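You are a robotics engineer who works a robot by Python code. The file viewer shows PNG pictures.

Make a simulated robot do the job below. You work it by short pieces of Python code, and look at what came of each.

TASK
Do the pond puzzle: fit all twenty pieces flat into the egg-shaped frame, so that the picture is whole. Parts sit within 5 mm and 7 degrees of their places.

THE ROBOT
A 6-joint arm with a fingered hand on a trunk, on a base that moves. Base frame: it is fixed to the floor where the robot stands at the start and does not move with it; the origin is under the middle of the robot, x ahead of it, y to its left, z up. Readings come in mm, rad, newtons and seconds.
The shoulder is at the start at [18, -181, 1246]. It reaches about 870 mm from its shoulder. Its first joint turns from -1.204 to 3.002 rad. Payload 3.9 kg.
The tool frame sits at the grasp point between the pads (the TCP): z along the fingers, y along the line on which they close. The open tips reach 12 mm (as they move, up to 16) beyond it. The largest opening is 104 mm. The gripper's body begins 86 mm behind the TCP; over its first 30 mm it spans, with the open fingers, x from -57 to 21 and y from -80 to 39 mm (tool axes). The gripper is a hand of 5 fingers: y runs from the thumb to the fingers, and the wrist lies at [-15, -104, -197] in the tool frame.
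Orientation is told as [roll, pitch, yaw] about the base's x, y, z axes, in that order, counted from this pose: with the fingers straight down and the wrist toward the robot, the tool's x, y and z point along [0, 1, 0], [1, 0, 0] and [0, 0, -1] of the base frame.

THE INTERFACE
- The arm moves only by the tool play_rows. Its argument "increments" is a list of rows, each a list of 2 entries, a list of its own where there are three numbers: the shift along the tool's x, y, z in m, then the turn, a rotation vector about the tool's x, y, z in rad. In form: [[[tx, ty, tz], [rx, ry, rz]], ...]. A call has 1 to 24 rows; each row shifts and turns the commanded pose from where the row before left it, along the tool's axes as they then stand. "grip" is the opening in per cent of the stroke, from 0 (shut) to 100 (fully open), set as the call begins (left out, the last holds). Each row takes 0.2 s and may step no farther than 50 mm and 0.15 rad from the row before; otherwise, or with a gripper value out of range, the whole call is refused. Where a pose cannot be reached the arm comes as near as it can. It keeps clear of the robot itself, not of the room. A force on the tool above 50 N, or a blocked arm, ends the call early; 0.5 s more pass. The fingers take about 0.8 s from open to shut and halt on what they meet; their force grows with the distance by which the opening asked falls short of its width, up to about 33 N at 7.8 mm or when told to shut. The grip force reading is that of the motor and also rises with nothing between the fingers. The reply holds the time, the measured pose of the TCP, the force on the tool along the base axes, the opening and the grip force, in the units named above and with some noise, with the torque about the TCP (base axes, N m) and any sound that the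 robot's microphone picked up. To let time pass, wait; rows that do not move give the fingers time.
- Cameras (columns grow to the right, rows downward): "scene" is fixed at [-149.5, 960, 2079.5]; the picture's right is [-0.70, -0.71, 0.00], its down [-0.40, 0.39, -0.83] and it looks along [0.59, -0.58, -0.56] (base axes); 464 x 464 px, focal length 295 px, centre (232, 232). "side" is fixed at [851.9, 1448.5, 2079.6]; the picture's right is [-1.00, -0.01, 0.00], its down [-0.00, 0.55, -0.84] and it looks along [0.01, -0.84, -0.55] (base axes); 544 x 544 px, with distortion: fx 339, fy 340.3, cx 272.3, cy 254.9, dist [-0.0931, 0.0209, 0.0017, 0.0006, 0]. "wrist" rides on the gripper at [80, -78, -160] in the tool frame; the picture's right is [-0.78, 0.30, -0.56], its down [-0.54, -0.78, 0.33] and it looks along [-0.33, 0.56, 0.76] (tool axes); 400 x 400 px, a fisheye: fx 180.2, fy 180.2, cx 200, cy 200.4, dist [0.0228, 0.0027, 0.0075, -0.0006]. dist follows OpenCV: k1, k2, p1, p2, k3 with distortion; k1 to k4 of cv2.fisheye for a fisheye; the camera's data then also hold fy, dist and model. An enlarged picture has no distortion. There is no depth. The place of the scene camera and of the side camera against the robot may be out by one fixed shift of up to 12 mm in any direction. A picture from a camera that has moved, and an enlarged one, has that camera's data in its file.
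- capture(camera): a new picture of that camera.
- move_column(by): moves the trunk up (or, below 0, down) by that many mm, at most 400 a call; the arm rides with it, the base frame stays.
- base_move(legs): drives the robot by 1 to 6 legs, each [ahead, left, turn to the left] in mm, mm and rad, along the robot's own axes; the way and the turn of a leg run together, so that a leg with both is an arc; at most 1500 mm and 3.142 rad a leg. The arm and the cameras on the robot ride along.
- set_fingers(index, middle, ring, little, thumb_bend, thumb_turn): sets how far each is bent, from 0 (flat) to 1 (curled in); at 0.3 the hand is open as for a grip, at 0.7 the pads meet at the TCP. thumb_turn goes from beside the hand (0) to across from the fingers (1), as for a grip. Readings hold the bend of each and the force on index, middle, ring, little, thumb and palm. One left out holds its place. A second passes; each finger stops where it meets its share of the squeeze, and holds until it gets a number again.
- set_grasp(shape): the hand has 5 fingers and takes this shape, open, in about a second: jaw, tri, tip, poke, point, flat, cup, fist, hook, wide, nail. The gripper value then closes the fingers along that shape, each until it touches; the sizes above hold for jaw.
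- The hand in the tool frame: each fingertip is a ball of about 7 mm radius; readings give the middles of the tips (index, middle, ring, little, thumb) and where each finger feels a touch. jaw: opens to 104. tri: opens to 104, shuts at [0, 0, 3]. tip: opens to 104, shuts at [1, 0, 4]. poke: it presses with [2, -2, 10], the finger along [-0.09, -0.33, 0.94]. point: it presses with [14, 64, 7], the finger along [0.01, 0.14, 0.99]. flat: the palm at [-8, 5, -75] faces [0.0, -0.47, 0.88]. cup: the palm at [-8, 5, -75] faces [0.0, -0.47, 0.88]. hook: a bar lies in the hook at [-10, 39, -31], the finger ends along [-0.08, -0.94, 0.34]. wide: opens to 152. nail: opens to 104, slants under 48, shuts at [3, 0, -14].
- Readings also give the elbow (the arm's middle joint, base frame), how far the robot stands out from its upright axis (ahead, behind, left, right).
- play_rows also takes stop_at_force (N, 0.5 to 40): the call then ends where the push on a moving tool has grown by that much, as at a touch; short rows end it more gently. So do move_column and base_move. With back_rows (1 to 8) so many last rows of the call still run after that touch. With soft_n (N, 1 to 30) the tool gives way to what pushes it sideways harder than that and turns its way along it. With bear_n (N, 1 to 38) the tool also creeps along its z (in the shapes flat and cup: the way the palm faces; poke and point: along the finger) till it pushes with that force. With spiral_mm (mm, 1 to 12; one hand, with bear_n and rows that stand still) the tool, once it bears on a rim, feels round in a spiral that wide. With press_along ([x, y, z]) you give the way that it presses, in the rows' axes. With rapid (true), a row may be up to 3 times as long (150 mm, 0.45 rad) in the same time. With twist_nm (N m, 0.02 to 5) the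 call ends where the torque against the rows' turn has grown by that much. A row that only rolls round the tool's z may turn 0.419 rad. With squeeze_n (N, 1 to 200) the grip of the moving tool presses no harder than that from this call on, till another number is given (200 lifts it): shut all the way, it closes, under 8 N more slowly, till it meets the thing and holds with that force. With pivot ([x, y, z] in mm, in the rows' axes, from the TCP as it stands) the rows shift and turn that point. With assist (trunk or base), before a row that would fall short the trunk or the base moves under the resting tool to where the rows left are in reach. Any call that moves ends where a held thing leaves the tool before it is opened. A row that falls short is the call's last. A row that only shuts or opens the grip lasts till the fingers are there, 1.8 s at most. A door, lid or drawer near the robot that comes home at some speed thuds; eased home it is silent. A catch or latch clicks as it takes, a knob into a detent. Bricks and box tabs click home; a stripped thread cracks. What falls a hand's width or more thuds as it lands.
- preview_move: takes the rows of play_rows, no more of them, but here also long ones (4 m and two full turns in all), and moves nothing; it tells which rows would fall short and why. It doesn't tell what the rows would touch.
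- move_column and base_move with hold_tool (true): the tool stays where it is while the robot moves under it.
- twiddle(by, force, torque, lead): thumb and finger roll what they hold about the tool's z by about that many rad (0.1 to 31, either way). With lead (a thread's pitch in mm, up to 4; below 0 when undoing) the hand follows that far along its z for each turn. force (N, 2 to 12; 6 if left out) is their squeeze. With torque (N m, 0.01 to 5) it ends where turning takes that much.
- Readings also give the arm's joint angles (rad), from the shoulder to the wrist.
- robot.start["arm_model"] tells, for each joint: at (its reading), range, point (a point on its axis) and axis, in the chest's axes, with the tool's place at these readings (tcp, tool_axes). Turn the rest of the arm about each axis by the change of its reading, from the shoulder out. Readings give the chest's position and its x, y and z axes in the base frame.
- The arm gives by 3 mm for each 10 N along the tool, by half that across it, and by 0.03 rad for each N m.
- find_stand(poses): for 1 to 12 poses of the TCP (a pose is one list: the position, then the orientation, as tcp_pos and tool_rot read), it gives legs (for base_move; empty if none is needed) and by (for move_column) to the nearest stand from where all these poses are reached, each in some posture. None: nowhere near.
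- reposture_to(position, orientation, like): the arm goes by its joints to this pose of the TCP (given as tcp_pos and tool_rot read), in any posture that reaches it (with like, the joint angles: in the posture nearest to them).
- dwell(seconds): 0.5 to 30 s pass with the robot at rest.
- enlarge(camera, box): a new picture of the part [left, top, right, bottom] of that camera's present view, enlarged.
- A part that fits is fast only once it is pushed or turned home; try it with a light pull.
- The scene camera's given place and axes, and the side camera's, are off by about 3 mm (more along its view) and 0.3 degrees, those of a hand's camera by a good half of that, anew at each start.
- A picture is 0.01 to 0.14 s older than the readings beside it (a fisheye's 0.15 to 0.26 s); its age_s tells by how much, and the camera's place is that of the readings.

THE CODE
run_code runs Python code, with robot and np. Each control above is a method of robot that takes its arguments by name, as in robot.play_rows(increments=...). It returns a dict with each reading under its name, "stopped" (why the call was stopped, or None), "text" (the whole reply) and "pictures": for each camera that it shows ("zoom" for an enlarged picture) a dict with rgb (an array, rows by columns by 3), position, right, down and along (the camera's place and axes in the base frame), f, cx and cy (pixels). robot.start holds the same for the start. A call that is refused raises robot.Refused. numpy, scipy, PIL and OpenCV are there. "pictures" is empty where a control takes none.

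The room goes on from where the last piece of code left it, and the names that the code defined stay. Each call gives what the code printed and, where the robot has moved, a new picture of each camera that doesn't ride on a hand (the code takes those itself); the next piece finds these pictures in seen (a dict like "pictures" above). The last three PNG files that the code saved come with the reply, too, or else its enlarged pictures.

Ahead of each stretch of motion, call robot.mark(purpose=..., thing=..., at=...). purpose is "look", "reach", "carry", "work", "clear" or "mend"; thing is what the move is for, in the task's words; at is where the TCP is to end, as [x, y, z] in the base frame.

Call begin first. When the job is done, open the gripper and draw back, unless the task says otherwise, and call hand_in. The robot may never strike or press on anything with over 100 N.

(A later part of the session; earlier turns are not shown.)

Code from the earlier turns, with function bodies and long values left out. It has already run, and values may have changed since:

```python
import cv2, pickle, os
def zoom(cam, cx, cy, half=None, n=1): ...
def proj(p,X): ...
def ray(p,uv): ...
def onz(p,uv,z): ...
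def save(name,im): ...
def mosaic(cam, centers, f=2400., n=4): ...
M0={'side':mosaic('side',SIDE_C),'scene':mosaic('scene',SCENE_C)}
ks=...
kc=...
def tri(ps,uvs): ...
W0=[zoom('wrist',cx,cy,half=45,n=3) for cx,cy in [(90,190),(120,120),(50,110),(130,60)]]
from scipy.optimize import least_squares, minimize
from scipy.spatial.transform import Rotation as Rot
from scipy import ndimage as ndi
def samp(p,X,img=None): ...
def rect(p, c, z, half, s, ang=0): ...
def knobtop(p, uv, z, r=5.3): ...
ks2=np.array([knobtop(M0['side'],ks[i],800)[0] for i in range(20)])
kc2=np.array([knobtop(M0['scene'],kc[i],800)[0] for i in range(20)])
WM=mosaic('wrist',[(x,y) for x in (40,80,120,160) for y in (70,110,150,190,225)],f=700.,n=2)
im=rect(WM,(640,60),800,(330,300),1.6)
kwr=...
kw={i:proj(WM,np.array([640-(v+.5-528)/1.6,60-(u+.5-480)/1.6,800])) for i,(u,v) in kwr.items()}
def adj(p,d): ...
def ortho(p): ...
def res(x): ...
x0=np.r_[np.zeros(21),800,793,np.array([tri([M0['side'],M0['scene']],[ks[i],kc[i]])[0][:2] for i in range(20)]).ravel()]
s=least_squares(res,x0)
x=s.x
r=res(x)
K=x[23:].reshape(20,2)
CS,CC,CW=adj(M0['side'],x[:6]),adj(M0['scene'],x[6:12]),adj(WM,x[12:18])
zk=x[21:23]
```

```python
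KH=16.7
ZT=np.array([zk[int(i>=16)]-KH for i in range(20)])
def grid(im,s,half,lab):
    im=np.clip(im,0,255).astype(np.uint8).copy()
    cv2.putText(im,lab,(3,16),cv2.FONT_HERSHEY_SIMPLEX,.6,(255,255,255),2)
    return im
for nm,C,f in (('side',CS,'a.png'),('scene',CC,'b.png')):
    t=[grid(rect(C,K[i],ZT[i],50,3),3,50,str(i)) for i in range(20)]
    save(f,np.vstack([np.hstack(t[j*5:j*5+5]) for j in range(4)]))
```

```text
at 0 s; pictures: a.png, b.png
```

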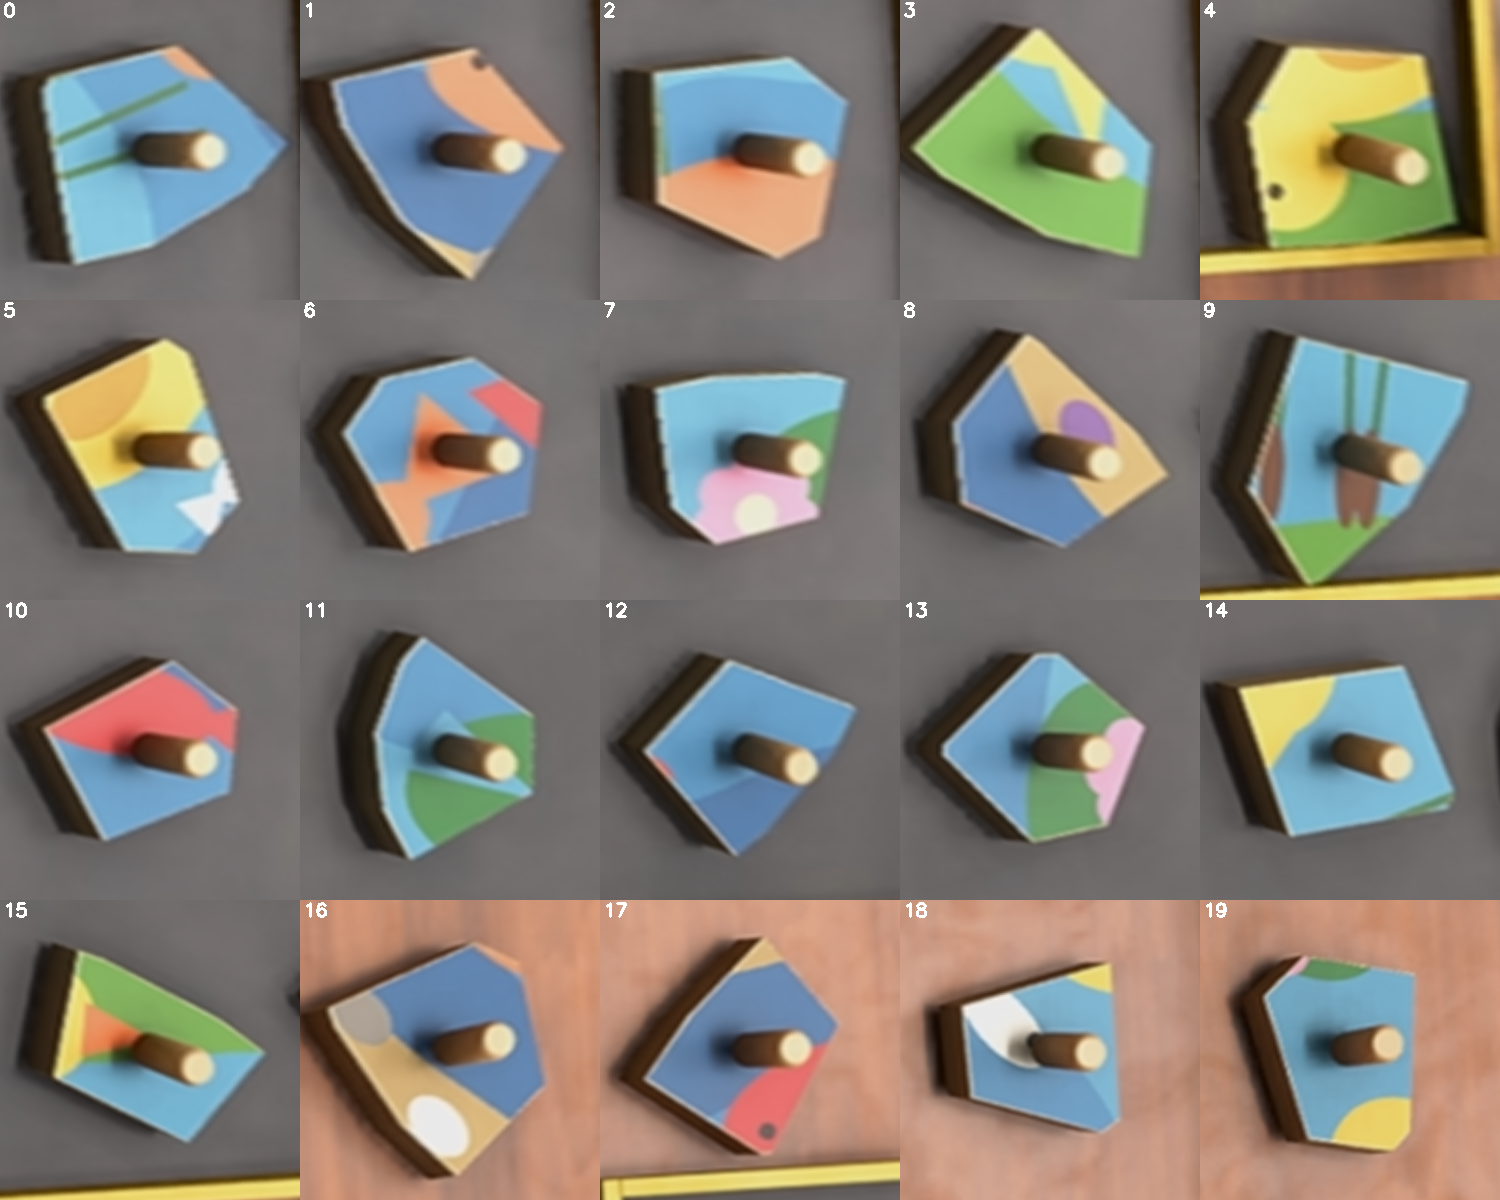

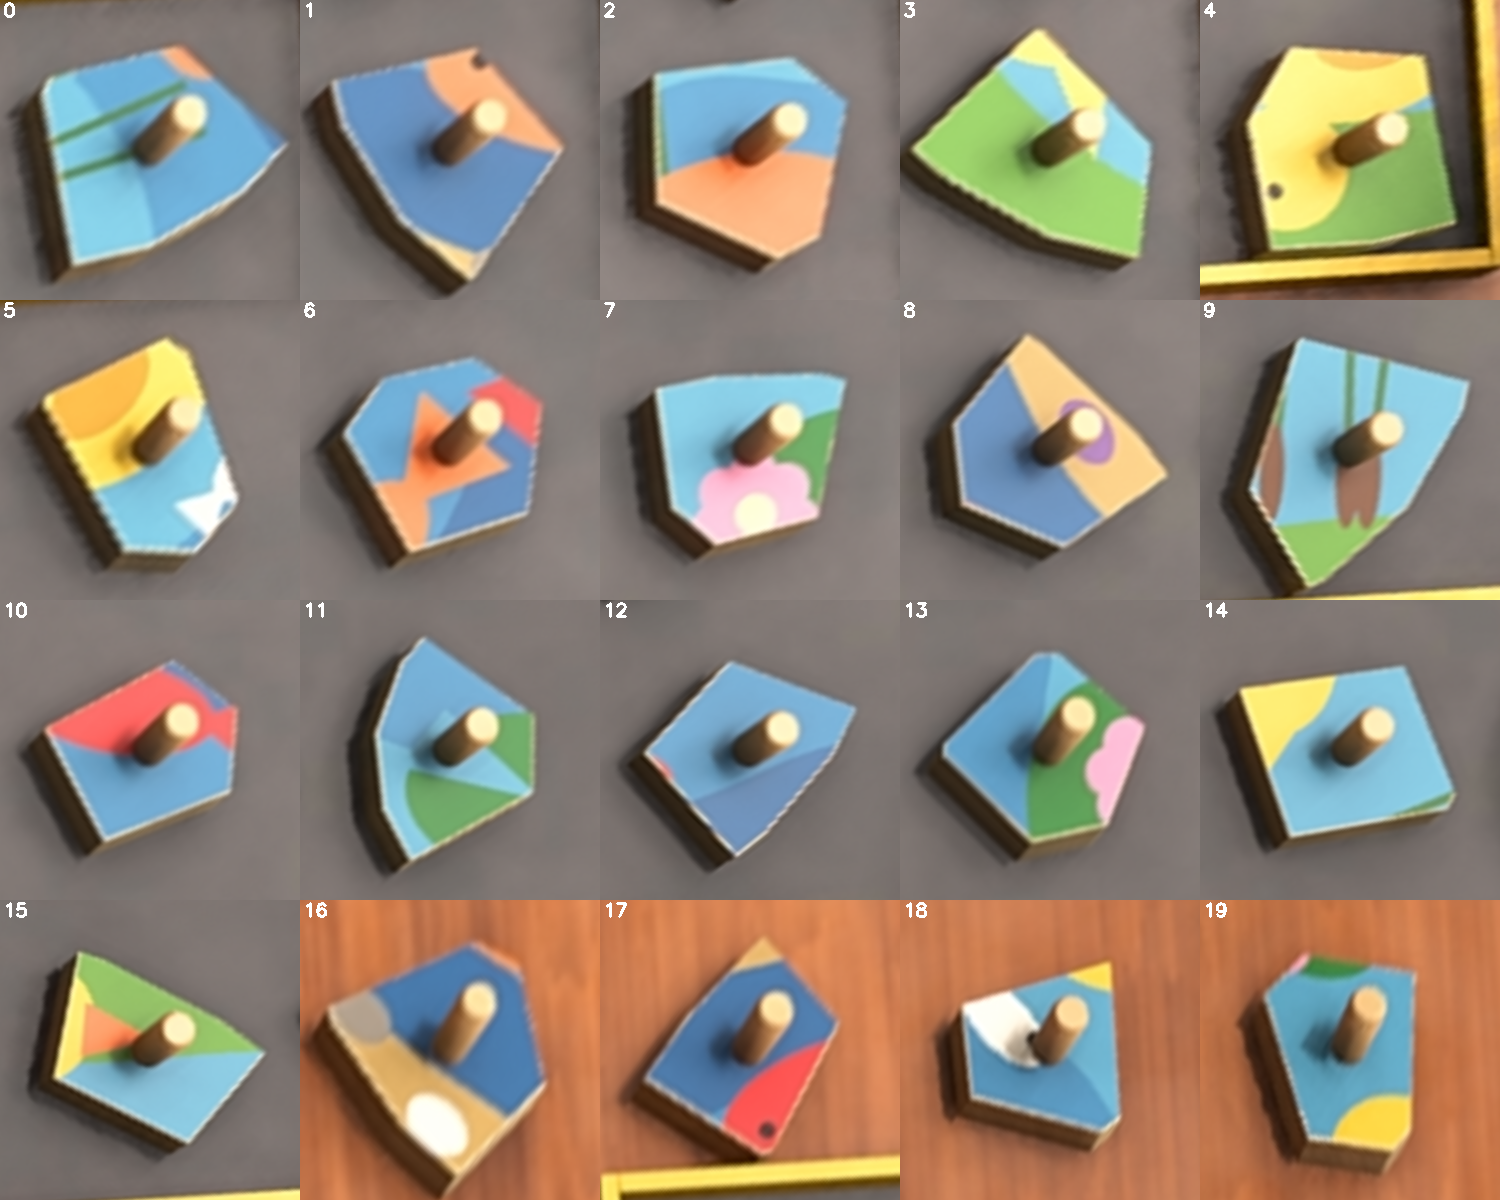

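```python
FC=onz(CS,np.array([1190,860.]),785)[:2]; print(FC)
for z in np.arange(778,794,1.):
    a=rect(CS,FC,z,220,2); b=rect(CC,FC,z,220,2)
    m=((a[...,1]>a[...,0]+15)&(b[...,1]>b[...,0]+15)); m=ndi.binary_erosion(m,iterations=4)
    a=a[...,1]; b=b[...,1]
    a=a-cv2.GaussianBlur(a,(0,0),2); b=b-cv2.GaussianBlur(b,(0,0),2)
    print(z,np.round((a*b)[m].sum()/np.sqrt((a*a)[m].sum()*(b*b)[m].sum()),3))
save('a.png',rect(CS,FC,785,(170,220),3));save('b.png',rect(CC,FC,785,(170,220),3))
```

```text
[435.98 540.02]
778.0 0.041
779.0 0.042
780.0 0.041
781.0 0.04
782.0 0.045
783.0 0.069
784.0 0.092
785.0 0.087
786.0 0.214
787.0 0.658
788.0 0.885
789.0 0.443
790.0 0.113
791.0 0.133
792.0 0.151
793.0 0.121
at 0 s; pictures: a.png, b.png
```

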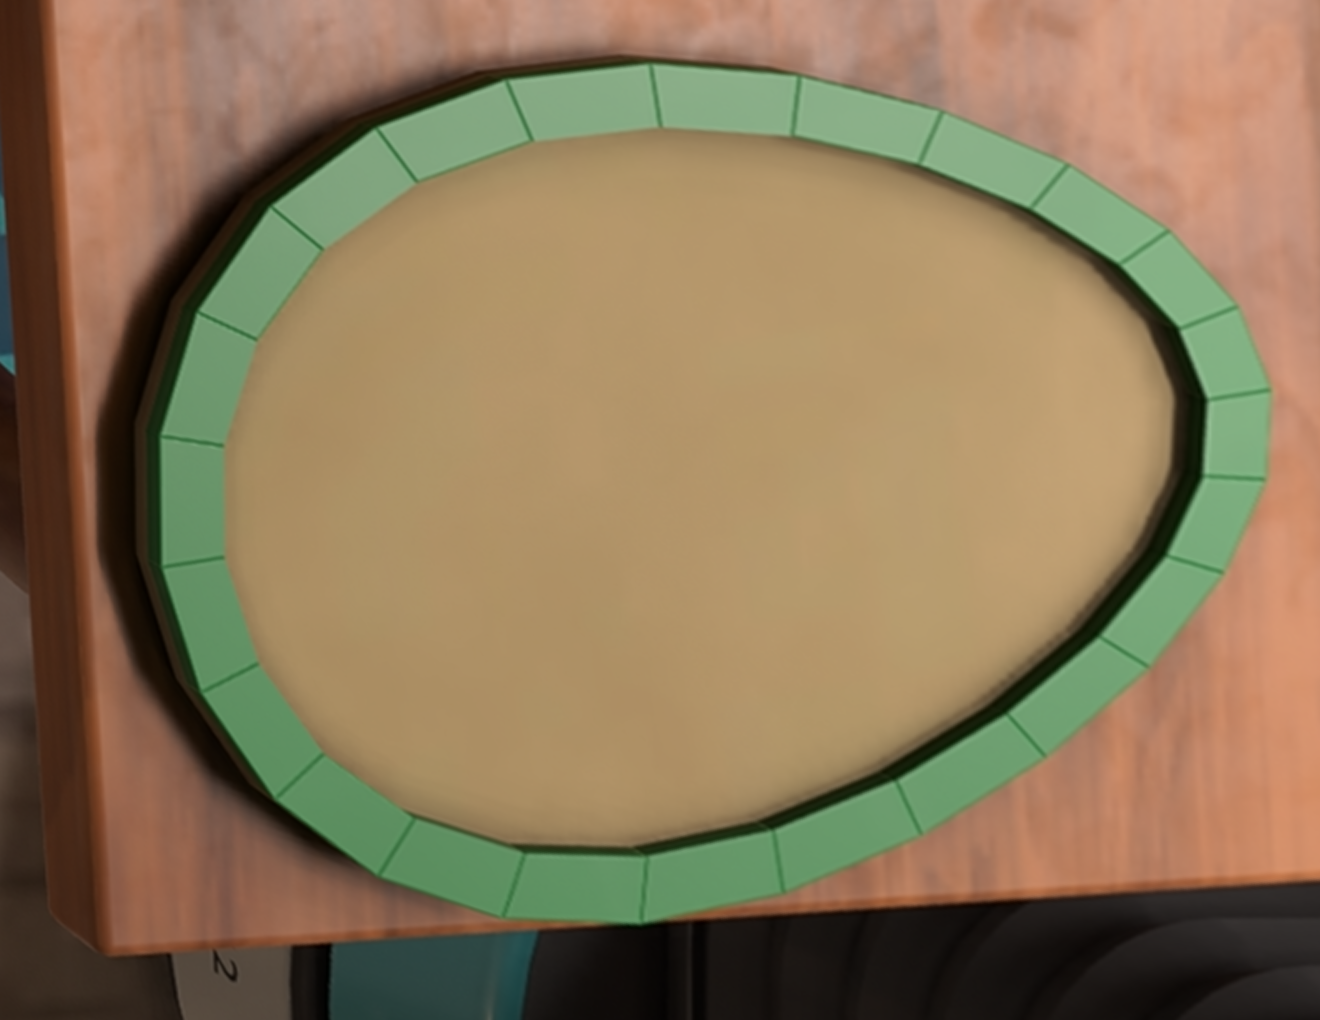

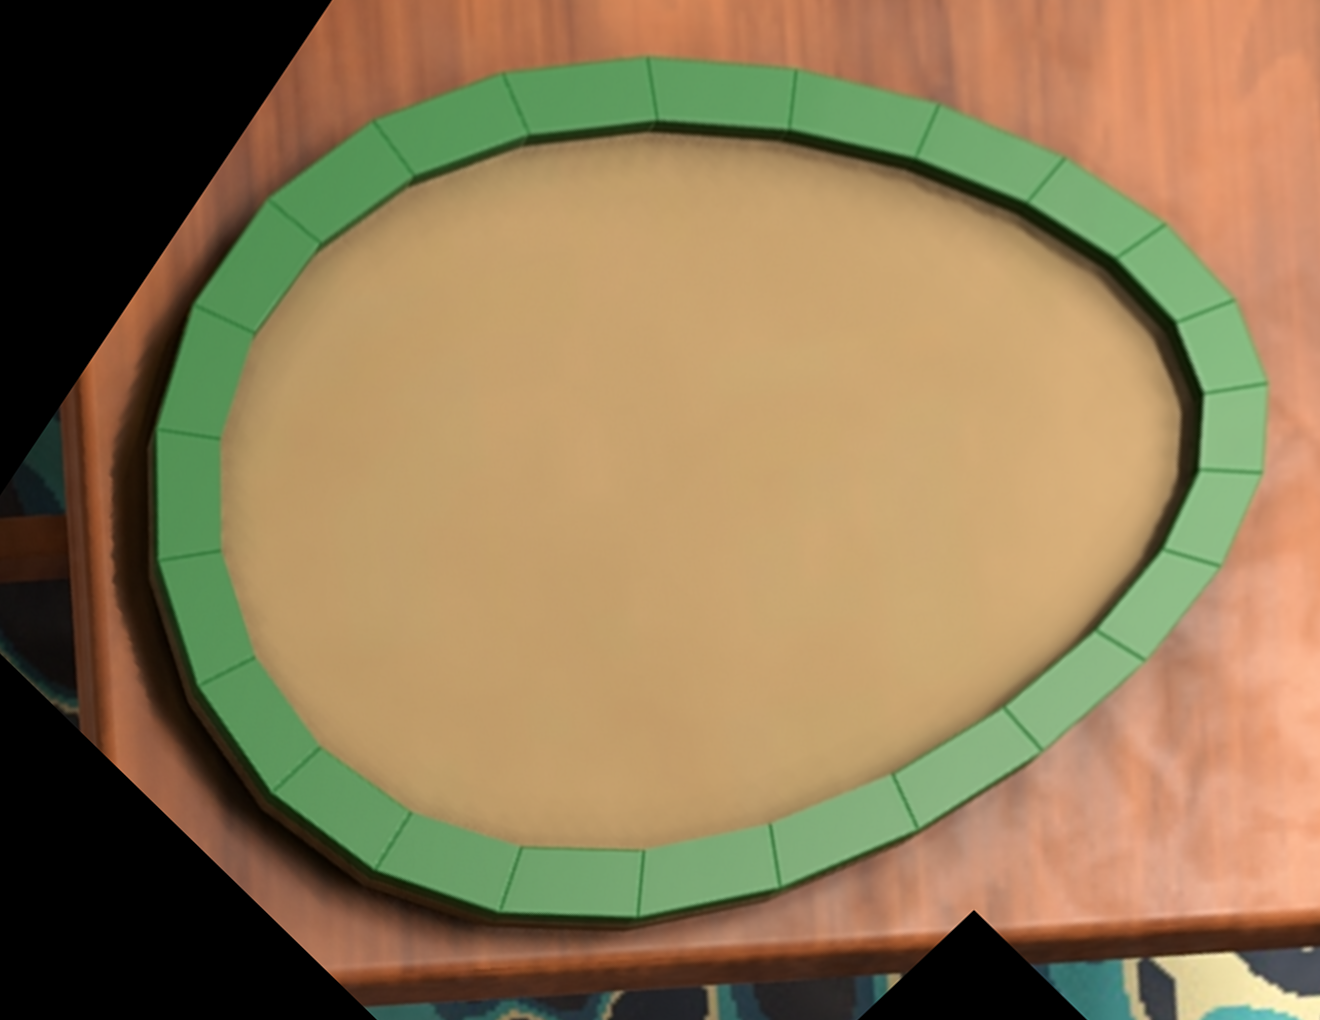

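```python
PV={0:[(47,79),(180,46),(287,145),(247,191),(152,246),(73,265)],
1:[(333,82),(476,49),(564,149),(472,280),(402,220),(350,130)],
2:[(654,72),(792,57),(848,102),(821,237),(778,260),(657,203)],
3:[(1039,28),(1152,146),(1140,258),(1047,237),(945,177),(911,149)],
4:[(1290,46),(1424,55),(1456,222),(1370,244),(1270,248),(1248,121)],
5:[(168,338),(189,353),(239,499),(196,553),(125,550),(43,399)],
6:[(381,379),(473,358),(543,404),(529,514),(412,552),(343,433)],
7:[(656,389),(710,377),(815,374),(846,380),(819,517),(715,545),(671,509)],
8:[(1029,333),(1140,433),(1168,475),(1063,547),(961,503),(953,422)],
9:[(1301,338),(1469,381),(1463,407),(1409,510),(1311,587),(1249,489)],
10:[(173,660),(237,709),(231,792),(105,840),(46,730)],
11:[(424,637),(534,714),(533,793),(411,860),(384,805),(375,735),(401,663)],
12:[(731,660),(856,708),(826,760),(770,828),(737,856),(644,751)],
13:[(1037,654),(1058,654),(1145,725),(1108,824),(1034,842),(943,755),(944,745)],
14:[(1240,688),(1404,666),(1455,796),(1448,809),(1291,837)],
15:[(79,951),(105,959),(210,1015),(265,1052),(189,1143),(54,1076)],
16:[(475,942),(520,964),(546,1084),(457,1176),(400,1120),(328,1010)],
17:[(765,937),(839,1024),(769,1155),(758,1154),(645,1080),(690,1010)],
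18:[(963,1003),(1111,962),(1120,1119),(1102,1133),(970,1097)],
19:[(1265,997),(1305,955),(1416,972),(1410,1133),(1393,1151),(1307,1140)]}
POLY={}
for i,v in PV.items():
    v=np.array(v,float)-[(i%5)*300+150,(i//5)*300+150]+.5
    P=np.c_[-v[:,1],-v[:,0]]/3
    POLY[i]=P[::-1].copy()
def area(P): return .5*np.sum(P[:,0]*np.roll(P[:,1],-1)-P[:,1]*np.roll(P[:,0],-1))
def cen(P):
    Q=np.roll(P,-1,0); c=P[:,0]*Q[:,1]-P[:,1]*Q[:,0]; return ((P+Q)*c[:,None]).sum(0)/(3*c.sum())
fv=np.array([(662,127),(794,135),(921,163),(1033,208),(1121,264),(1180,329),(1207,399),(1203,477),(1166,555),(1101,636),(1008,713),(896,779),(774,830),(647,856),(525,853),(414,818),(324,754),(259,663),(225,557),(224,446),(257,339),(323,249),(417,182),(533,141)],float)
X=np.c_[FC[0]-(fv[:,1]+.5-510)/3,FC[1]-(fv[:,0]+.5-660)/3,np.full(24,785.)]
ZF=787.8
FR=onz(CS,proj(CS,X),ZF)[::-1,:2].copy()
print(area(FR),sum(area(P) for P in POLY.values()))
per=sum(np.linalg.norm(P-np.roll(P,1,0),axis=1).sum() for P in POLY.values()); print(per,(area(FR)-sum(area(P) for P in POLY.values()))/per)
for i,P in POLY.items(): print(i,round(area(P)),cen(P),np.round(np.linalg.norm(np.roll(P,-1,0)-P,axis=1),1))
print(np.linalg.norm(np.roll(FR,-1,0)-FR,axis=1))
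```

```text
61106.59889146224 58958.61111111112
4239.042423724057 0.5067153299362571
0 3734 [-0.28 -0.28] [27.1 36.6 20.3 48.6 45.7 62.6]
1 3340 [-0.18 -0.25] [34.6 30.7 53.4 44.4 48.9 17. ]
2 3370 [-0.23  0.22] [44.6 16.3 45.9 23.9 46.3 43.7]
3 3438 [-0.61  0.61] [14.7 39.4 31.8 37.5 54.5 58.7]
4 3777 [0.02 0.18] [43.  33.4 29.6 56.7 44.8 28.7]
5 2896 [-0.03  0.14] [57.3 23.7 23.  51.4  8.6 46.4]
6 2974 [-0.16  0.3 ] [45.9 41.  37.  27.9 31.5 22. ]
7 2829 [-0.32  0.29] [19.  35.9 46.5 10.5 35.  18.4 40.3]
8 2999 [-0.09  0.46] [27.1 37.  42.4 16.8 49.8 39. ]
9 3593 [-0.32  0.01] [38.7 41.5 38.8  8.9 57.8 53.2]
10 2396 [-0.05 -0.  ] [41.6 44.9 27.7 26.9 48.3]
11 2618 [-0.05 -0.07] [25.5 23.5 20.4 46.4 26.3 44.8 11.6]
12 2457 [0.01 0.55] [46.8 14.4 29.4 20.  44.6 42. ]
13 2604 [-0.07  0.19] [ 3.3 42.  25.4 35.2 37.4  7.  43.4]
14 2823 [-0.15  0.56] [53.2  4.9 46.5 55.2 52.5]
15 2505 [-0.07  0.4 ] [50.2 39.5 22.1 39.7  9.1 42.5]
16 3301 [ 0.13 -0.21] [43.8 26.6 42.7 40.9 16.7 54. ]
17 2510 [-0.11  0.59] [27.7 45.   3.7 49.5 38.1 34.9]
18 2225 [0.11 0.41] [45.6  7.6 52.4 51.2 31.4]
19 2570 [0.05 0.48] [28.9  8.3 53.7 37.4 19.3 49.7]
[40.92 38.39 37.12 37.24 36.92 37.03 37.2  36.73 38.71 40.59 43.12 43.98 43.24 40.16 34.54 28.71 25.98 24.95 29.2  34.69 40.15 43.26 43.99 43.16]
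at 0 s; pictures: none, as the robot has not moved
```

```python
# fused textures (knob masked), in piece coordinates, 4 px/mm
S=4; HALF=52
def pixgrid(half,s):
    u=(np.arange(int(2*half*s))-half*s+.5)/s; U,V=np.meshgrid(u,u); return -V,-U
GA,GB=pixgrid(HALF,S)
def knobmask(C,k,z,r=8.):
    top=onz(C,proj(C,np.r_[k,z+KH+1]),z)[:2]-k
    t=np.clip((GA*top[0]+GB*top[1])/(top@top),0,1)
    return np.hypot(GA-t*top[0],GB-t*top[1])<r
def polymask(P,grow=0):
    m=np.ones(GA.shape,bool)
    for a,b in zip(P,np.roll(P,-1,0)):
        n=np.array([b[1]-a[1],a[0]-b[0]]); n/=np.linalg.norm(n)
        m&=((GA-a[0])*n[0]+(GB-a[1])*n[1])<grow
    return m
TEX={}
for i in range(20):
    a=rect(CS,K[i],ZT[i],HALF,S); b=rect(CC,K[i],ZT[i],HALF,S)
    ma=knobmask(CS,K[i],ZT[i]); mb=knobmask(CC,K[i],ZT[i]); m=polymask(POLY[i],-2)&~ma&~mb
    g=a[m].mean(0)/b[m].mean(0); b=b*g
    t=np.where(ma[...,None],b,a)
    TEX[i]=t
def texat(i,P):
    return np.stack([ndi.map_coordinates(TEX[i][...,c],[HALF*S-.5-P[:,0]*S,HALF*S-.5-P[:,1]*S],order=1) for c in range(3)],-1)
E=[]
for i,P in POLY.items():
    for k,(a,b) in enumerate(zip(P,np.roll(P,-1,0))):
        L=np.linalg.norm(b-a); n=np.array([b[1]-a[1],a[0]-b[0]])/L
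        t=np.linspace(.1,.9,16)[:,None]; col=texat(i,a+t*(b-a)-1.8*n)
        E.append((i,k,L,col/np.linalg.norm(col,axis=1,keepdims=True)*255,col))
C_=[]
for x_ in range(len(E)):
    for y_ in range(x_):
        a,b=E[x_],E[y_]
        if a[0]!=b[0] and abs(a[2]-b[2])<2.5 and a[2]>14:
            C_.append((np.linalg.norm(a[3]-b[3][::-1],axis=1).mean()+4*abs(a[2]-b[2]),a[0],a[1],b[0],b[1],a[2],b[2]))
C_.sort()
for c in C_[:70]: print(np.round(c,1))
```

```text
[ 4.8 11.   1.   5.   1.  23.5 23.7]
[ 4.8 18.   0.  10.   1.  45.6 44.9]
[ 4.8 11.   5.  10.   1.  44.8 44.9]
[ 4.9  5.   1.   2.   3.  23.7 23.9]
[ 5. 13.  1. 12.  5. 42. 42.]
[ 5.8 11.   1.   2.   3.  23.5 23.9]
[ 6.7 13.   1.  10.   0.  42.  41.6]
[ 6.7  2.   0.   1.   3.  44.6 44.4]
[ 6.9 16.   2.   8.   2.  42.7 42.4]
[ 6.9 12.   5.  10.   0.  42.  41.6]
[ 7.2 12.   4.  10.   1.  44.6 44.9]
[ 7.6 18.   0.  11.   5.  45.6 44.8]
[ 8.1 13.   6.  10.   1.  43.4 44.9]
[ 8.6 11.   2.   0.   2.  20.4 20.3]
[ 8.7  6.   0.   2.   2.  45.9 45.9]
[ 8.8 15.   1.   9.   2.  39.5 38.8]
[ 8.9 17.   0.   8.   0.  27.7 27.1]
[ 9.2 13.   6.  12.   5.  43.4 42. ]
[ 9.5 12.   4.  11.   5.  44.6 44.8]
[ 9.6 13.   6.  11.   5.  43.4 44.8]
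[10.3 13.   2.  11.   4.  25.4 26.3]
[10.3  5.   5.   4.   4.  46.4 44.8]
[10.4 18.   0.  13.   6.  45.6 43.4]
[10.4 16.   3.   6.   1.  40.9 41. ]
[10.7 11.   3.   7.   2.  46.4 46.5]
[10.9 15.   3.   3.   1.  39.7 39.4]
[11.  18.   0.  12.   4.  45.6 44.6]
[11.4 13.   6.  12.   4.  43.4 44.6]
[11.5 18.   0.  14.   2.  45.6 46.5]
[11.5 11.   0.   2.   3.  25.5 23.9]
[11.6  8.   1.   0.   1.  37.  36.6]
[12.  13.   3.   7.   1.  35.2 35.9]
[12.2 19.   2.  18.   2.  53.7 52.4]
[12.4 13.   6.  10.   0.  43.4 41.6]
[12.5 10.   3.   8.   0.  26.9 27.1]
[12.5 11.   1.   6.   5.  23.5 22. ]
[12.8  8.   1.   1.   0.  37.  34.6]
[12.8 14.   2.   2.   4.  46.5 46.3]
[12.9  8.   0.   0.   0.  27.1 27.1]
[13.  19.   5.  15.   0.  49.7 50.2]
[13.3  8.   3.   2.   1.  16.8 16.3]
[13.5  6.   5.   2.   3.  22.  23.9]
[13.7 12.   3.   0.   2.  20.  20.3]
[13.9 18.   0.   0.   4.  45.6 45.7]
[14.2 11.   0.   5.   1.  25.5 23.7]
[14.3  6.   5.   5.   1.  22.  23.7]
[14.3 14.   2.  11.   5.  46.5 44.8]
[14.3 11.   2.   7.   5.  20.4 18.4]
[14.5  1.   4.   0.   3.  48.9 48.6]
[14.5  7.   4.   0.   1.  35.  36.6]
[14.6 14.   2.  10.   1.  46.5 44.9]
[14.8 19.   3.   3.   3.  37.4 37.5]
[14.9  9.   2.   7.   6.  38.8 40.3]
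[14.9 11.   0.   0.   0.  25.5 27.1]
[15.1 15.   1.  12.   5.  39.5 42. ]
[15.4 10.   1.   0.   4.  44.9 45.7]
[15.5 12.   4.   0.   4.  44.6 45.7]
[15.5 15.   1.   7.   6.  39.5 40.3]
[15.9 16.   5.   1.   2.  54.  53.4]
[15.9 18.   4.   6.   4.  31.4 31.5]
[16.1 16.   4.   2.   1.  16.7 16.3]
[16.3 15.   5.   4.   0.  42.5 43. ]
[16.4  1.   0.   0.   1.  34.6 36.6]
[16.8  9.   2.   0.   1.  38.8 36.6]
[17.2 19.   3.  13.   4.  37.4 37.4]
[17.2 15.   1.  13.   1.  39.5 42. ]
[17.3  6.   5.   0.   2.  22.  20.3]
[17.3 12.   3.  11.   2.  20.  20.4]
[17.4  7.   4.   1.   0.  35.  34.6]
[17.4 16.   0.   2.   0.  43.8 44.6]
at 0 s; pictures: none, as the robot has not moved
```

```python
def R2(a): c,s=np.cos(a),np.sin(a); return np.array([[c,-s],[s,c]])
def tf(P,q): return P@R2(q[2]).T+q[:2]
def itf(P,q): return (P-q[:2])@R2(q[2])
def normals(P):
    d=np.roll(P,-1,0)-P; n=np.c_[d[:,1],-d[:,0]]; return n/np.linalg.norm(n,axis=1,keepdims=True)
def sd(P,X):
    n=normals(P); return (np.einsum('ik,jk->ij',X,n)-np.sum(n*P,1)).max(1)
def sep(A,B):
    nA=normals(A); nB=normals(B)
    return max(((B@nA.T).min(0)-np.sum(nA*A,1)).max(),((A@nB.T).min(0)-np.sum(nB*B,1)).max())
def outline(P,step=2.):
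    pts=[];ns=[];N=normals(P)
    for k,(a,b) in enumerate(zip(P,np.roll(P,-1,0))):
        L=np.linalg.norm(b-a); m=max(1,int(round(L/step))); t=((np.arange(m)+.5)/m)[:,None]
        pts.append(a+t*(b-a)); ns.append(np.tile(N[k],(m,1)))
    return np.vstack(pts),np.vstack(ns)
OUT={i:outline(POLY[i]) for i in POLY}
def nc(c): return c/np.linalg.norm(c,axis=1,keepdims=True)*255
def mate(i,qi,a,j,b,gap=1.):
    A=tf(POLY[i],qi); a0,a1=A[a],A[(a+1)%len(A)]; B=POLY[j]; b0,b1=B[b],B[(b+1)%len(B)]
    th=np.arctan2(*(a0-a1)[::-1])-np.arctan2(*(b1-b0)[::-1])
    t=(a0+a1)/2+normals(A)[a]*gap-R2(th)@((b0+b1)/2)
    return np.r_[t,th]
def score(j,q,L):
    B=tf(POLY[j],q); pts,ns=OUT[j]; col=nc(texat(j,pts-1.8*ns)); o=tf(pts+2.8*ns,q); sc=0
    for i,qi in L.items():
        if np.linalg.norm(qi[:2]-q[:2])>110: continue
        A=tf(POLY[i],qi)
        if sep(A,B)<-2: return -1e9
        m=sd(A,o)<-.5
        if m.any():
            d=np.linalg.norm(nc(texat(i,itf(o[m],qi)))-col[m],axis=1)
            rare=1+np.minimum(np.linalg.norm(col[m]-nc(np.array([[100,160,205.]])),axis=1),100)/50
            sc+=np.sum(np.clip(1-d/25,-2,1)*rare)
    return sc
L={2:np.zeros(3)}
EL={i:np.linalg.norm(np.roll(P,-1,0)-P,axis=1) for i,P in POLY.items()}
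for i,a,j,b in [(2,0,1,3),(2,2,6,0),(6,1,16,3),(16,2,8,2),(8,0,17,0),(1,4,0,3)]:
    L[j]=mate(i,L[i],a,j,b)
while len(L)<20:
    best=[]
    for j in range(20):
        if j in L: continue
        for i in L:
            for a in range(len(EL[i])):
                for b in range(len(EL[j])):
                    if EL[i][a]>18 and abs(EL[i][a]-EL[j][b])<2.6:
                        q=mate(i,L[i],a,j,b); best.append((score(j,q,L),j,i,a,b,q))
    best.sort(key=lambda t:-t[0]); print([(round(t[0]),)+t[1:5] for t in best[:4]])
    L[best[0][1]]=best[0][5]
def render(L,c,hx,hy,s=3,frame=None,labels=True):
    u=(np.arange(int(2*hy*s))-hy*s+0.5)/s; v=(np.arange(int(2*hx*s))-hx*s+0.5)/s
    U,V=np.meshgrid(u,v); X=np.stack([c[0]-V,c[1]-U],-1).reshape(-1,2); im=np.zeros((len(X),3))
    if frame is not None: im[sd(frame,X)>0]=(60,120,70)
    cnt=np.zeros(len(X))
    for i,q in L.items():
        idx=np.where(np.abs(X-q[:2]).max(1)<55)[0]; Y=itf(X[idx],q); m=sd(POLY[i],Y)<0
        im[idx[m]]=texat(i,Y[m]); cnt[idx[m]]+=1
    im[cnt>1]=(255,0,255)
    im=np.clip(im,0,255).astype(np.uint8).reshape(len(v),len(u),3)
    if labels:
        for i,q in L.items(): cv2.putText(im,str(i),(int((c[1]-q[1]+hy)*s)-10,int((c[0]-q[0]+hx)*s)+6),cv2.FONT_HERSHEY_SIMPLEX,.6,(255,255,255),2)
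    return im
c=np.mean([q[:2] for q in L.values()],0)
save('a.png',render(L,c,200,200,2.5))
```

```text
[(26, 5, 2, 3, 1), (21, 7, 0, 1, 4), (20, 5, 6, 5, 1), (20, 14, 2, 4, 2)]
[(59, 14, 2, 4, 2), (53, 4, 5, 5, 4), (31, 14, 5, 0, 3), (21, 7, 0, 1, 4)]
[(53, 4, 5, 5, 4), (21, 7, 0, 1, 4), (20, 9, 0, 1, 2), (17, 3, 14, 4, 4)]
[(53, 3, 4, 3, 5), (47, 3, 14, 4, 4), (28, 15, 4, 0, 5), (24, 3, 4, 2, 2)]
[(37, 15, 3, 1, 3), (28, 15, 4, 0, 5), (21, 7, 0, 1, 4), (20, 9, 0, 1, 2)]
[(21, 9, 15, 1, 2), (21, 7, 0, 1, 4), (21, 12, 15, 1, 5), (20, 9, 0, 1, 2)]
[(21, 7, 0, 1, 4), (14, 10, 17, 3, 4), (13, 11, 0, 0, 0), (10, 11, 0, 2, 2)]
[(31, 13, 7, 1, 3), (28, 11, 7, 2, 3), (14, 12, 7, 6, 5), (14, 10, 17, 3, 4)]
[(52, 11, 13, 2, 4), (45, 11, 7, 2, 3), (31, 18, 13, 6, 0), (29, 10, 13, 6, 1)]
[(38, 12, 13, 1, 5), (31, 12, 11, 5, 4), (31, 18, 13, 6, 0), (29, 10, 13, 6, 1)]
[(31, 18, 13, 6, 0), (29, 10, 13, 6, 1), (15, 19, 7, 0, 4), (14, 10, 17, 3, 4)]
[(31, 19, 18, 2, 2), (15, 19, 7, 0, 4), (14, 10, 17, 3, 4), (12, 19, 13, 4, 3)]
[(14, 10, 17, 3, 4), (-1, 10, 7, 6, 0), (-3, 10, 11, 0, 3), (-11, 10, 12, 2, 3)]
at 0 s; pictures: a.png
```

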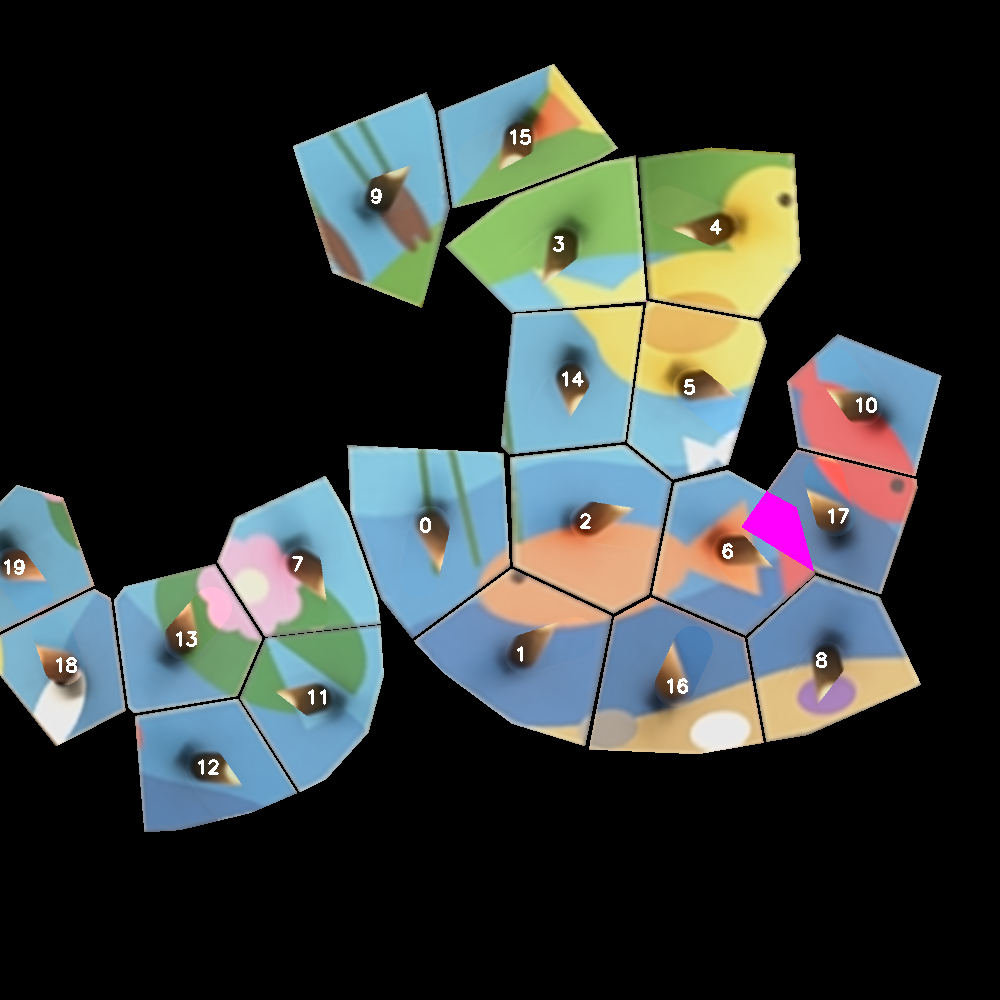

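```python
L={k:L[k] for k in (2,1,6,16,8,0,5,14,4,3)}
for i,a,j,b in [(8,1,17,4),(6,3,10,2),(4,0,15,5),(14,3,9,5),(15,0,19,5),(19,2,18,2),(19,3,13,4),(13,3,7,1),(13,2,11,4),(13,1,12,5)]:
    L[j]=mate(i,L[i],a,j,b)
c=np.mean([q[:2] for q in L.values()],0)
save('a.png',render(L,c,160,200,3))
```

```text
at 0 s; pictures: a.png
```

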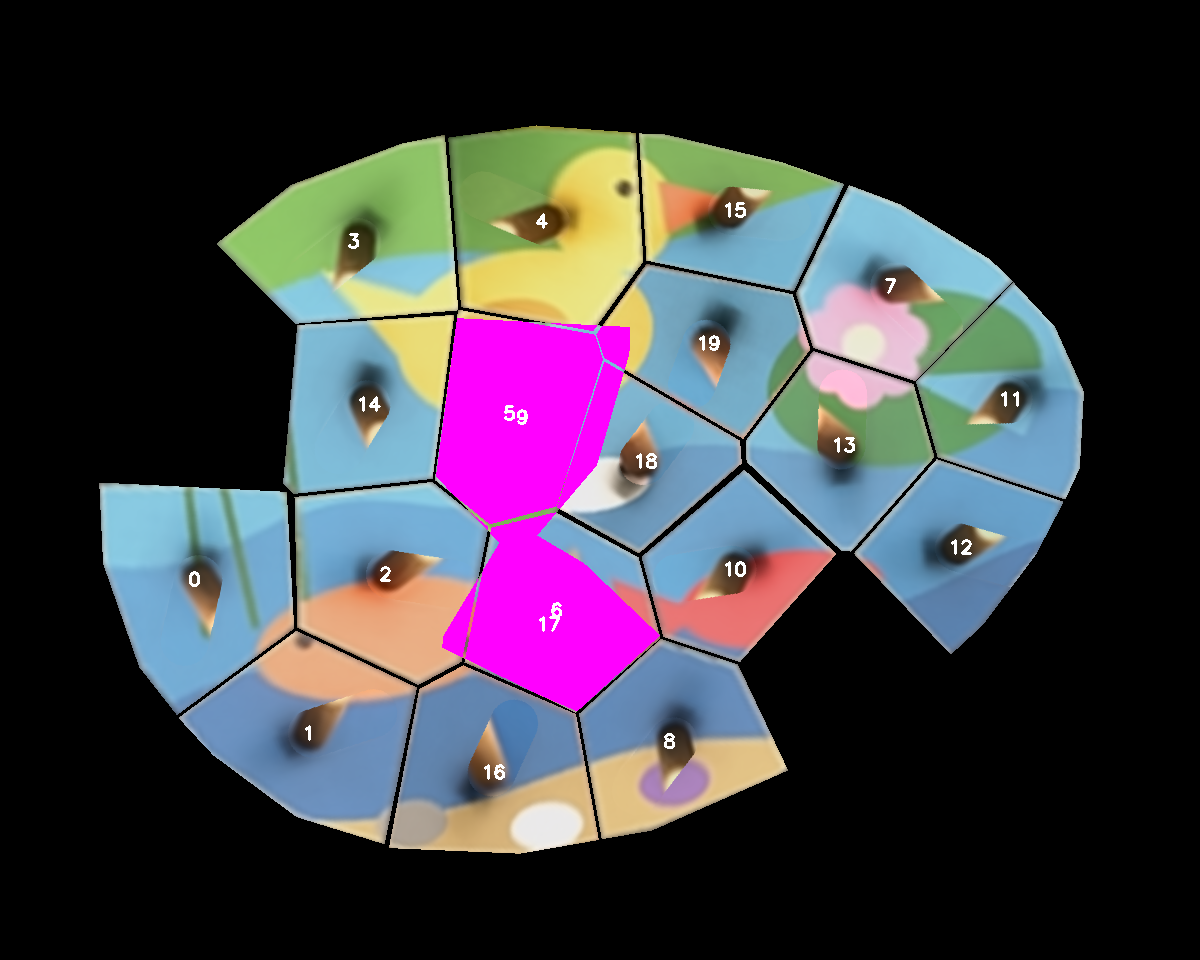

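```python
L[9]=mate(14,L[14],0,9,5); L[17]=mate(8,L[8],5,17,4)
# subpixel edge offsets, per camera
def edge_prof(C,P,k,z,org,ds=np.arange(-3,3.01,.1)):
    a,b=P[k],P[(k+1)%len(P)]; n=normals(P)[k]; Ln=np.linalg.norm(b-a)
    t=np.arange(2,Ln-1.9,1.)/Ln
    X=(a+t[:,None]*(b-a))[:,None,:]+ds[None,:,None]*n+org
    return t,ds,samp(C,np.concatenate([X,np.full(X.shape[:2]+(1,),z)],-1))
fig=[]
for i,k in [(2,5),(2,4),(2,2),(2,0),(14,0),(14,2),(14,3),(14,4)]:
    row=[]
    for C in (CS,CC,CW):
        t,ds,pr=edge_prof(C,POLY[i],k,ZT[i],K[i]); m=pr.mean(0)
        print(i,k,C['cam'],np.round(m[10:51:3,2]).astype(int))
save('a.png',np.hstack([rect(C,K[2],ZT[2],42,6) for C in (CS,CC,CW)]))
```

```text
2 5 side [159 155 149 142 135 125 111  97  82  68  57  47  38  30]
2 5 scene [159 159 159 158 155 147 136 119 100  81  62  46  34  26]
2 5 wrist [115 104  94  83  80  99 119 100  68  64  77  87  89  90]
2 4 side [220 219 216 209 198 180 158 134 110  91  77  69  67  69]
2 4 scene [236 233 229 221 209 195 179 163 148 135 126 121 118 118]
2 4 wrist [209 208 207 206 204 197 182 162 141 125 115 111 110 110]
2 2 side [163 159 155 149 143 137 131 125 120 117 114 112 111 111]
2 2 scene [175 172 168 161 153 144 134 126 120 116 114 114 114 116]
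2 2 wrist [140 152 169 169 143 118 108 106 104 102 102 100  94  87]
2 0 side [144 147 148 143 133 117  98  78  61  50  44  44  47  52]
2 0 scene [154 156 157 153 144 131 115  96  77  59  45  34  27  23]
2 0 wrist [109 126 142 140 110  70  40  30  31  33  34  33  32  31]
14 0 side [187 184 179 172 161 146 131 117 105  98  95  94  95  96]
14 0 scene [189 189 190 190 184 170 147 118  91  70  58  54  55  58]
14 0 wrist [152 165 176 175 155 122  86  58  44  42  46  50  52  52]
14 2 side [215 214 210 205 196 184 169 154 139 126 116 109 106 104]
14 2 scene [227 226 224 219 211 200 185 168 151 135 123 115 110 108]
14 2 wrist [194 190 179 171 182 203 198 158 116  99 102 105 104 102]
14 3 side [162 164 167 168 167 160 147 127 105  84  67  57  53  53]
14 3 scene [167 169 171 171 167 159 145 129 114 102  96  94  97 100]
14 3 wrist [133 135 140 144 148 147 140 127 111  96  86  82  83  87]
14 4 side [162 164 166 168 167 162 152 135 114  90  68  48  33  24]
14 4 scene [167 169 172 174 174 170 159 140 116  90  64  43  28  19]
14 4 wrist [131 131 131 130 131 138 148 136  99  74  75  85  89  90]
at 0 s; pictures: a.png
```

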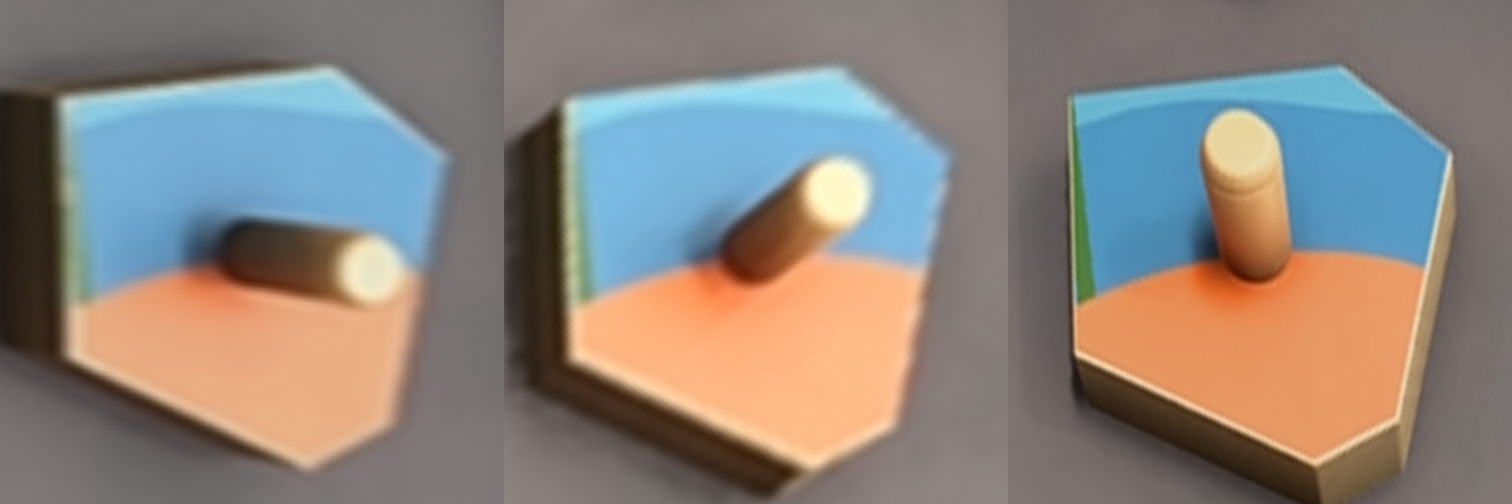

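```python
def refine_poly(P,cams,z,org,sign=1,win=1.3):
    lines=[];N=normals(P)
    for k in range(len(P)):
        a,b=P[k],P[(k+1)%len(P)]; Ln=np.linalg.norm(b-a); T=[];D=[]
        if Ln>6:
            for C in cams:
                t,ds,pr=edge_prof(C,P,k,z,org)
                pr=ndi.uniform_filter1d(pr,3,axis=0)
                g=np.linalg.norm(ndi.gaussian_filter1d(pr,2,axis=1,order=1),axis=2); g[:,np.abs(ds)>win]=0
                w=np.clip(g-.6*g.max(1,keepdims=True),0,None); d=(w*ds).sum(1)/np.maximum(w.sum(1),1e-9)
                T.append(t);D.append(d)
            T=np.concatenate(T);D=np.concatenate(D)
            f=least_squares(lambda c:np.r_[(c[0]*(1-T)+c[1]*T-D)/.25,(c[0]-c[1])/.5],[0,0],loss='soft_l1').x
        else: f=np.zeros(2)
        lines.append((a+f[0]*N[k],b+f[1]*N[k]))
    Q=[]
    for k in range(len(P)):
        (a,b),(c,d)=lines[k-1],lines[k]
        n1=np.array([b[1]-a[1],a[0]-b[0]]);n1/=np.linalg.norm(n1); n2=np.array([d[1]-c[1],c[0]-d[0]]);n2/=np.linalg.norm(n2)
        A=np.array([n1,n2,[.08,0],[0,.08]]); y=np.array([n1@b,n2@c,.08*P[k][0],.08*P[k][1]])
        Q.append(np.linalg.lstsq(A,y,rcond=None)[0])
    return np.array(Q)
POLY0=dict(POLY)
POLY={i:refine_poly(POLY0[i],[CS,CC],ZT[i],K[i]) for i in range(20)}
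print([round(np.abs(POLY[i]-POLY0[i]).max(),1) for i in range(20)])
print(np.array([cen(POLY[i]) for i in range(20)]).T)
FR0=FR.copy(); FR=refine_poly(FR0,[CS,CC],ZF,np.zeros(2)); print(np.abs(FR-FR0).max(),area(FR),sum(area(P) for P in POLY.values()))
OUT={i:outline(POLY[i]) for i in POLY}
# initial placement in the frame
allc=sum(area(POLY[i])*tf(cen(POLY[i]),L[i]) for i in L)/sum(area(POLY[i]) for i in L)
def place(th): return {i:np.r_[R2(th)@(q[:2]-allc)+cen(FR),q[2]+th] for i,q in L.items()}
th=min(np.radians(np.arange(0,360,.5)),key=lambda th:sum((np.clip(sd(FR,tf(POLY[i],q)),0,None)**2).sum() for i,q in place(th).items()))
print(np.degrees(th)); G=place(th)
def contacts(G):
    cs=[]
    for i in G:
        pts,ns=OUT[i]; X=tf(pts,G[i]); Nn=ns@R2(G[i][2]).T
        for j in list(G)+[-1]:
            if j==i: continue
            B=FR if j<0 else tf(POLY[j],G[j]); nB=normals(B); D=X@nB.T-np.sum(nB*B,1); k=D.argmax(1); d=D.max(1)
            dot=np.sum(Nn*nB[k],1)*(1 if j<0 else -1)
            m=(np.abs(d)<3.5)&(dot>.992)
            if m.sum()>=2: cs.append((i,j,np.where(m)[0],k[m]))
    return cs
def gres(x,cs):
    q=x[:60].reshape(20,3); r=[]
    for i,j,m,k in cs:
        X=tf(OUT[i][0][m],q[i]); B=FR if j<0 else tf(POLY[j],q[j]); nB=normals(B)[k]
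        d=np.sum((X-B[k])*nB,1); r.append((-d-x[61])*1.4 if j<0 else d-x[60])
    return np.concatenate(r)
for it in range(3):
    cs=contacts(G); s=least_squares(gres,np.r_[np.array([G[i] for i in range(20)]).ravel(),1,1],args=(cs,),loss='soft_l1',f_scale=.3)
    G={i:s.x[3*i:3*i+3] for i in range(20)}; print('gaps',s.x[60:],np.std(s.fun))
for i in range(20): print(i,K[i],'->',G[i][:2],round((np.degrees(G[i][2])+180)%360-180,1))
save('a.png',render(G,cen(FR),140,185,3.5,frame=FR))
```

```text
[np.float64(1.2), np.float64(2.3), np.float64(0.6), np.float64(0.8), np.float64(0.9), np.float64(1.1), np.float64(0.8), np.float64(0.6), np.float64(0.7), np.float64(1.4), np.float64(1.0), np.float64(0.7), np.float64(1.3), np.float64(0.9), np.float64(0.7), np.float64(2.0), np.float64(1.5), np.float64(1.0), np.float64(0.7), np.float64(1.1)]
[[-0.16 -0.05 -0.12 -0.31 -0.29 -0.03 -0.05  0.02 -0.13 -0.3   0.05 -0.15 -0.09 -0.05 -0.08 -0.03  0.04 -0.17  0.03 -0.01]
 [ 0.31  0.48  0.63  1.08  0.45  0.68  0.73  0.59  0.9   0.59  0.56  0.32  0.68  0.59  0.82  0.59  0.54  0.92  0.71  0.81]]
2.25278210944532 61041.104116803996 59789.985463328536
359.50000000000006
gaps [ 0.84 -0.18] 0.16216603051455086
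gaps [ 0.84 -0.18] 0.16138959064268021
gaps [ 0.84 -0.18] 0.16138959007330486
0 [815.82 -81.14] -> [414.03 655.2 ] -102.2
1 [717.98 -87.38] -> [362.19 617.33] 23.2
2 [620.26 -93.55] -> [414.86 591.29] -0.3
3 [ 522.55 -100.13] -> [526.29 601.83] -130.3
4 [ 401.55 -120.37] -> [532.19 538.64] 172.4
5 [809.05  26.49] -> [468.09 549.72] -36.8
6 [711.25  20.31] -> [402.74 534.69] -41.1
7 [613.48  14.27] -> [510.14 422.6 ] -33.6
8 [515.72   7.89] -> [358.94 496.89] -114.6
9 [407.49  -5.86] -> [478.62 653.32] -167.9
10 [606.69 122.03] -> [416.58 477.59] -160.6
11 [502.7 136.7] -> [471.97 385.05] -164.1
12 [411.18 109.61] -> [422.47 401.58] 1.2
13 [767.96 218.43] -> [457.95 441.04] 92.8
14 [502.22 223.38] -> [471.41 599.66] -105.9
15 [395.32 202.79] -> [536.23 476.04] 14.4
16 [1101.66  182.29] -> [349.35 557.59] 54.2
17 [898.47 263.59] -> [385.54 443.48] 165.0
18 [788.87 379.95] -> [452.83 506.42] 55.9
19 [1008.8   431.78] -> [491.45 485.63] -118.9
at 0 s; pictures: a.png
```

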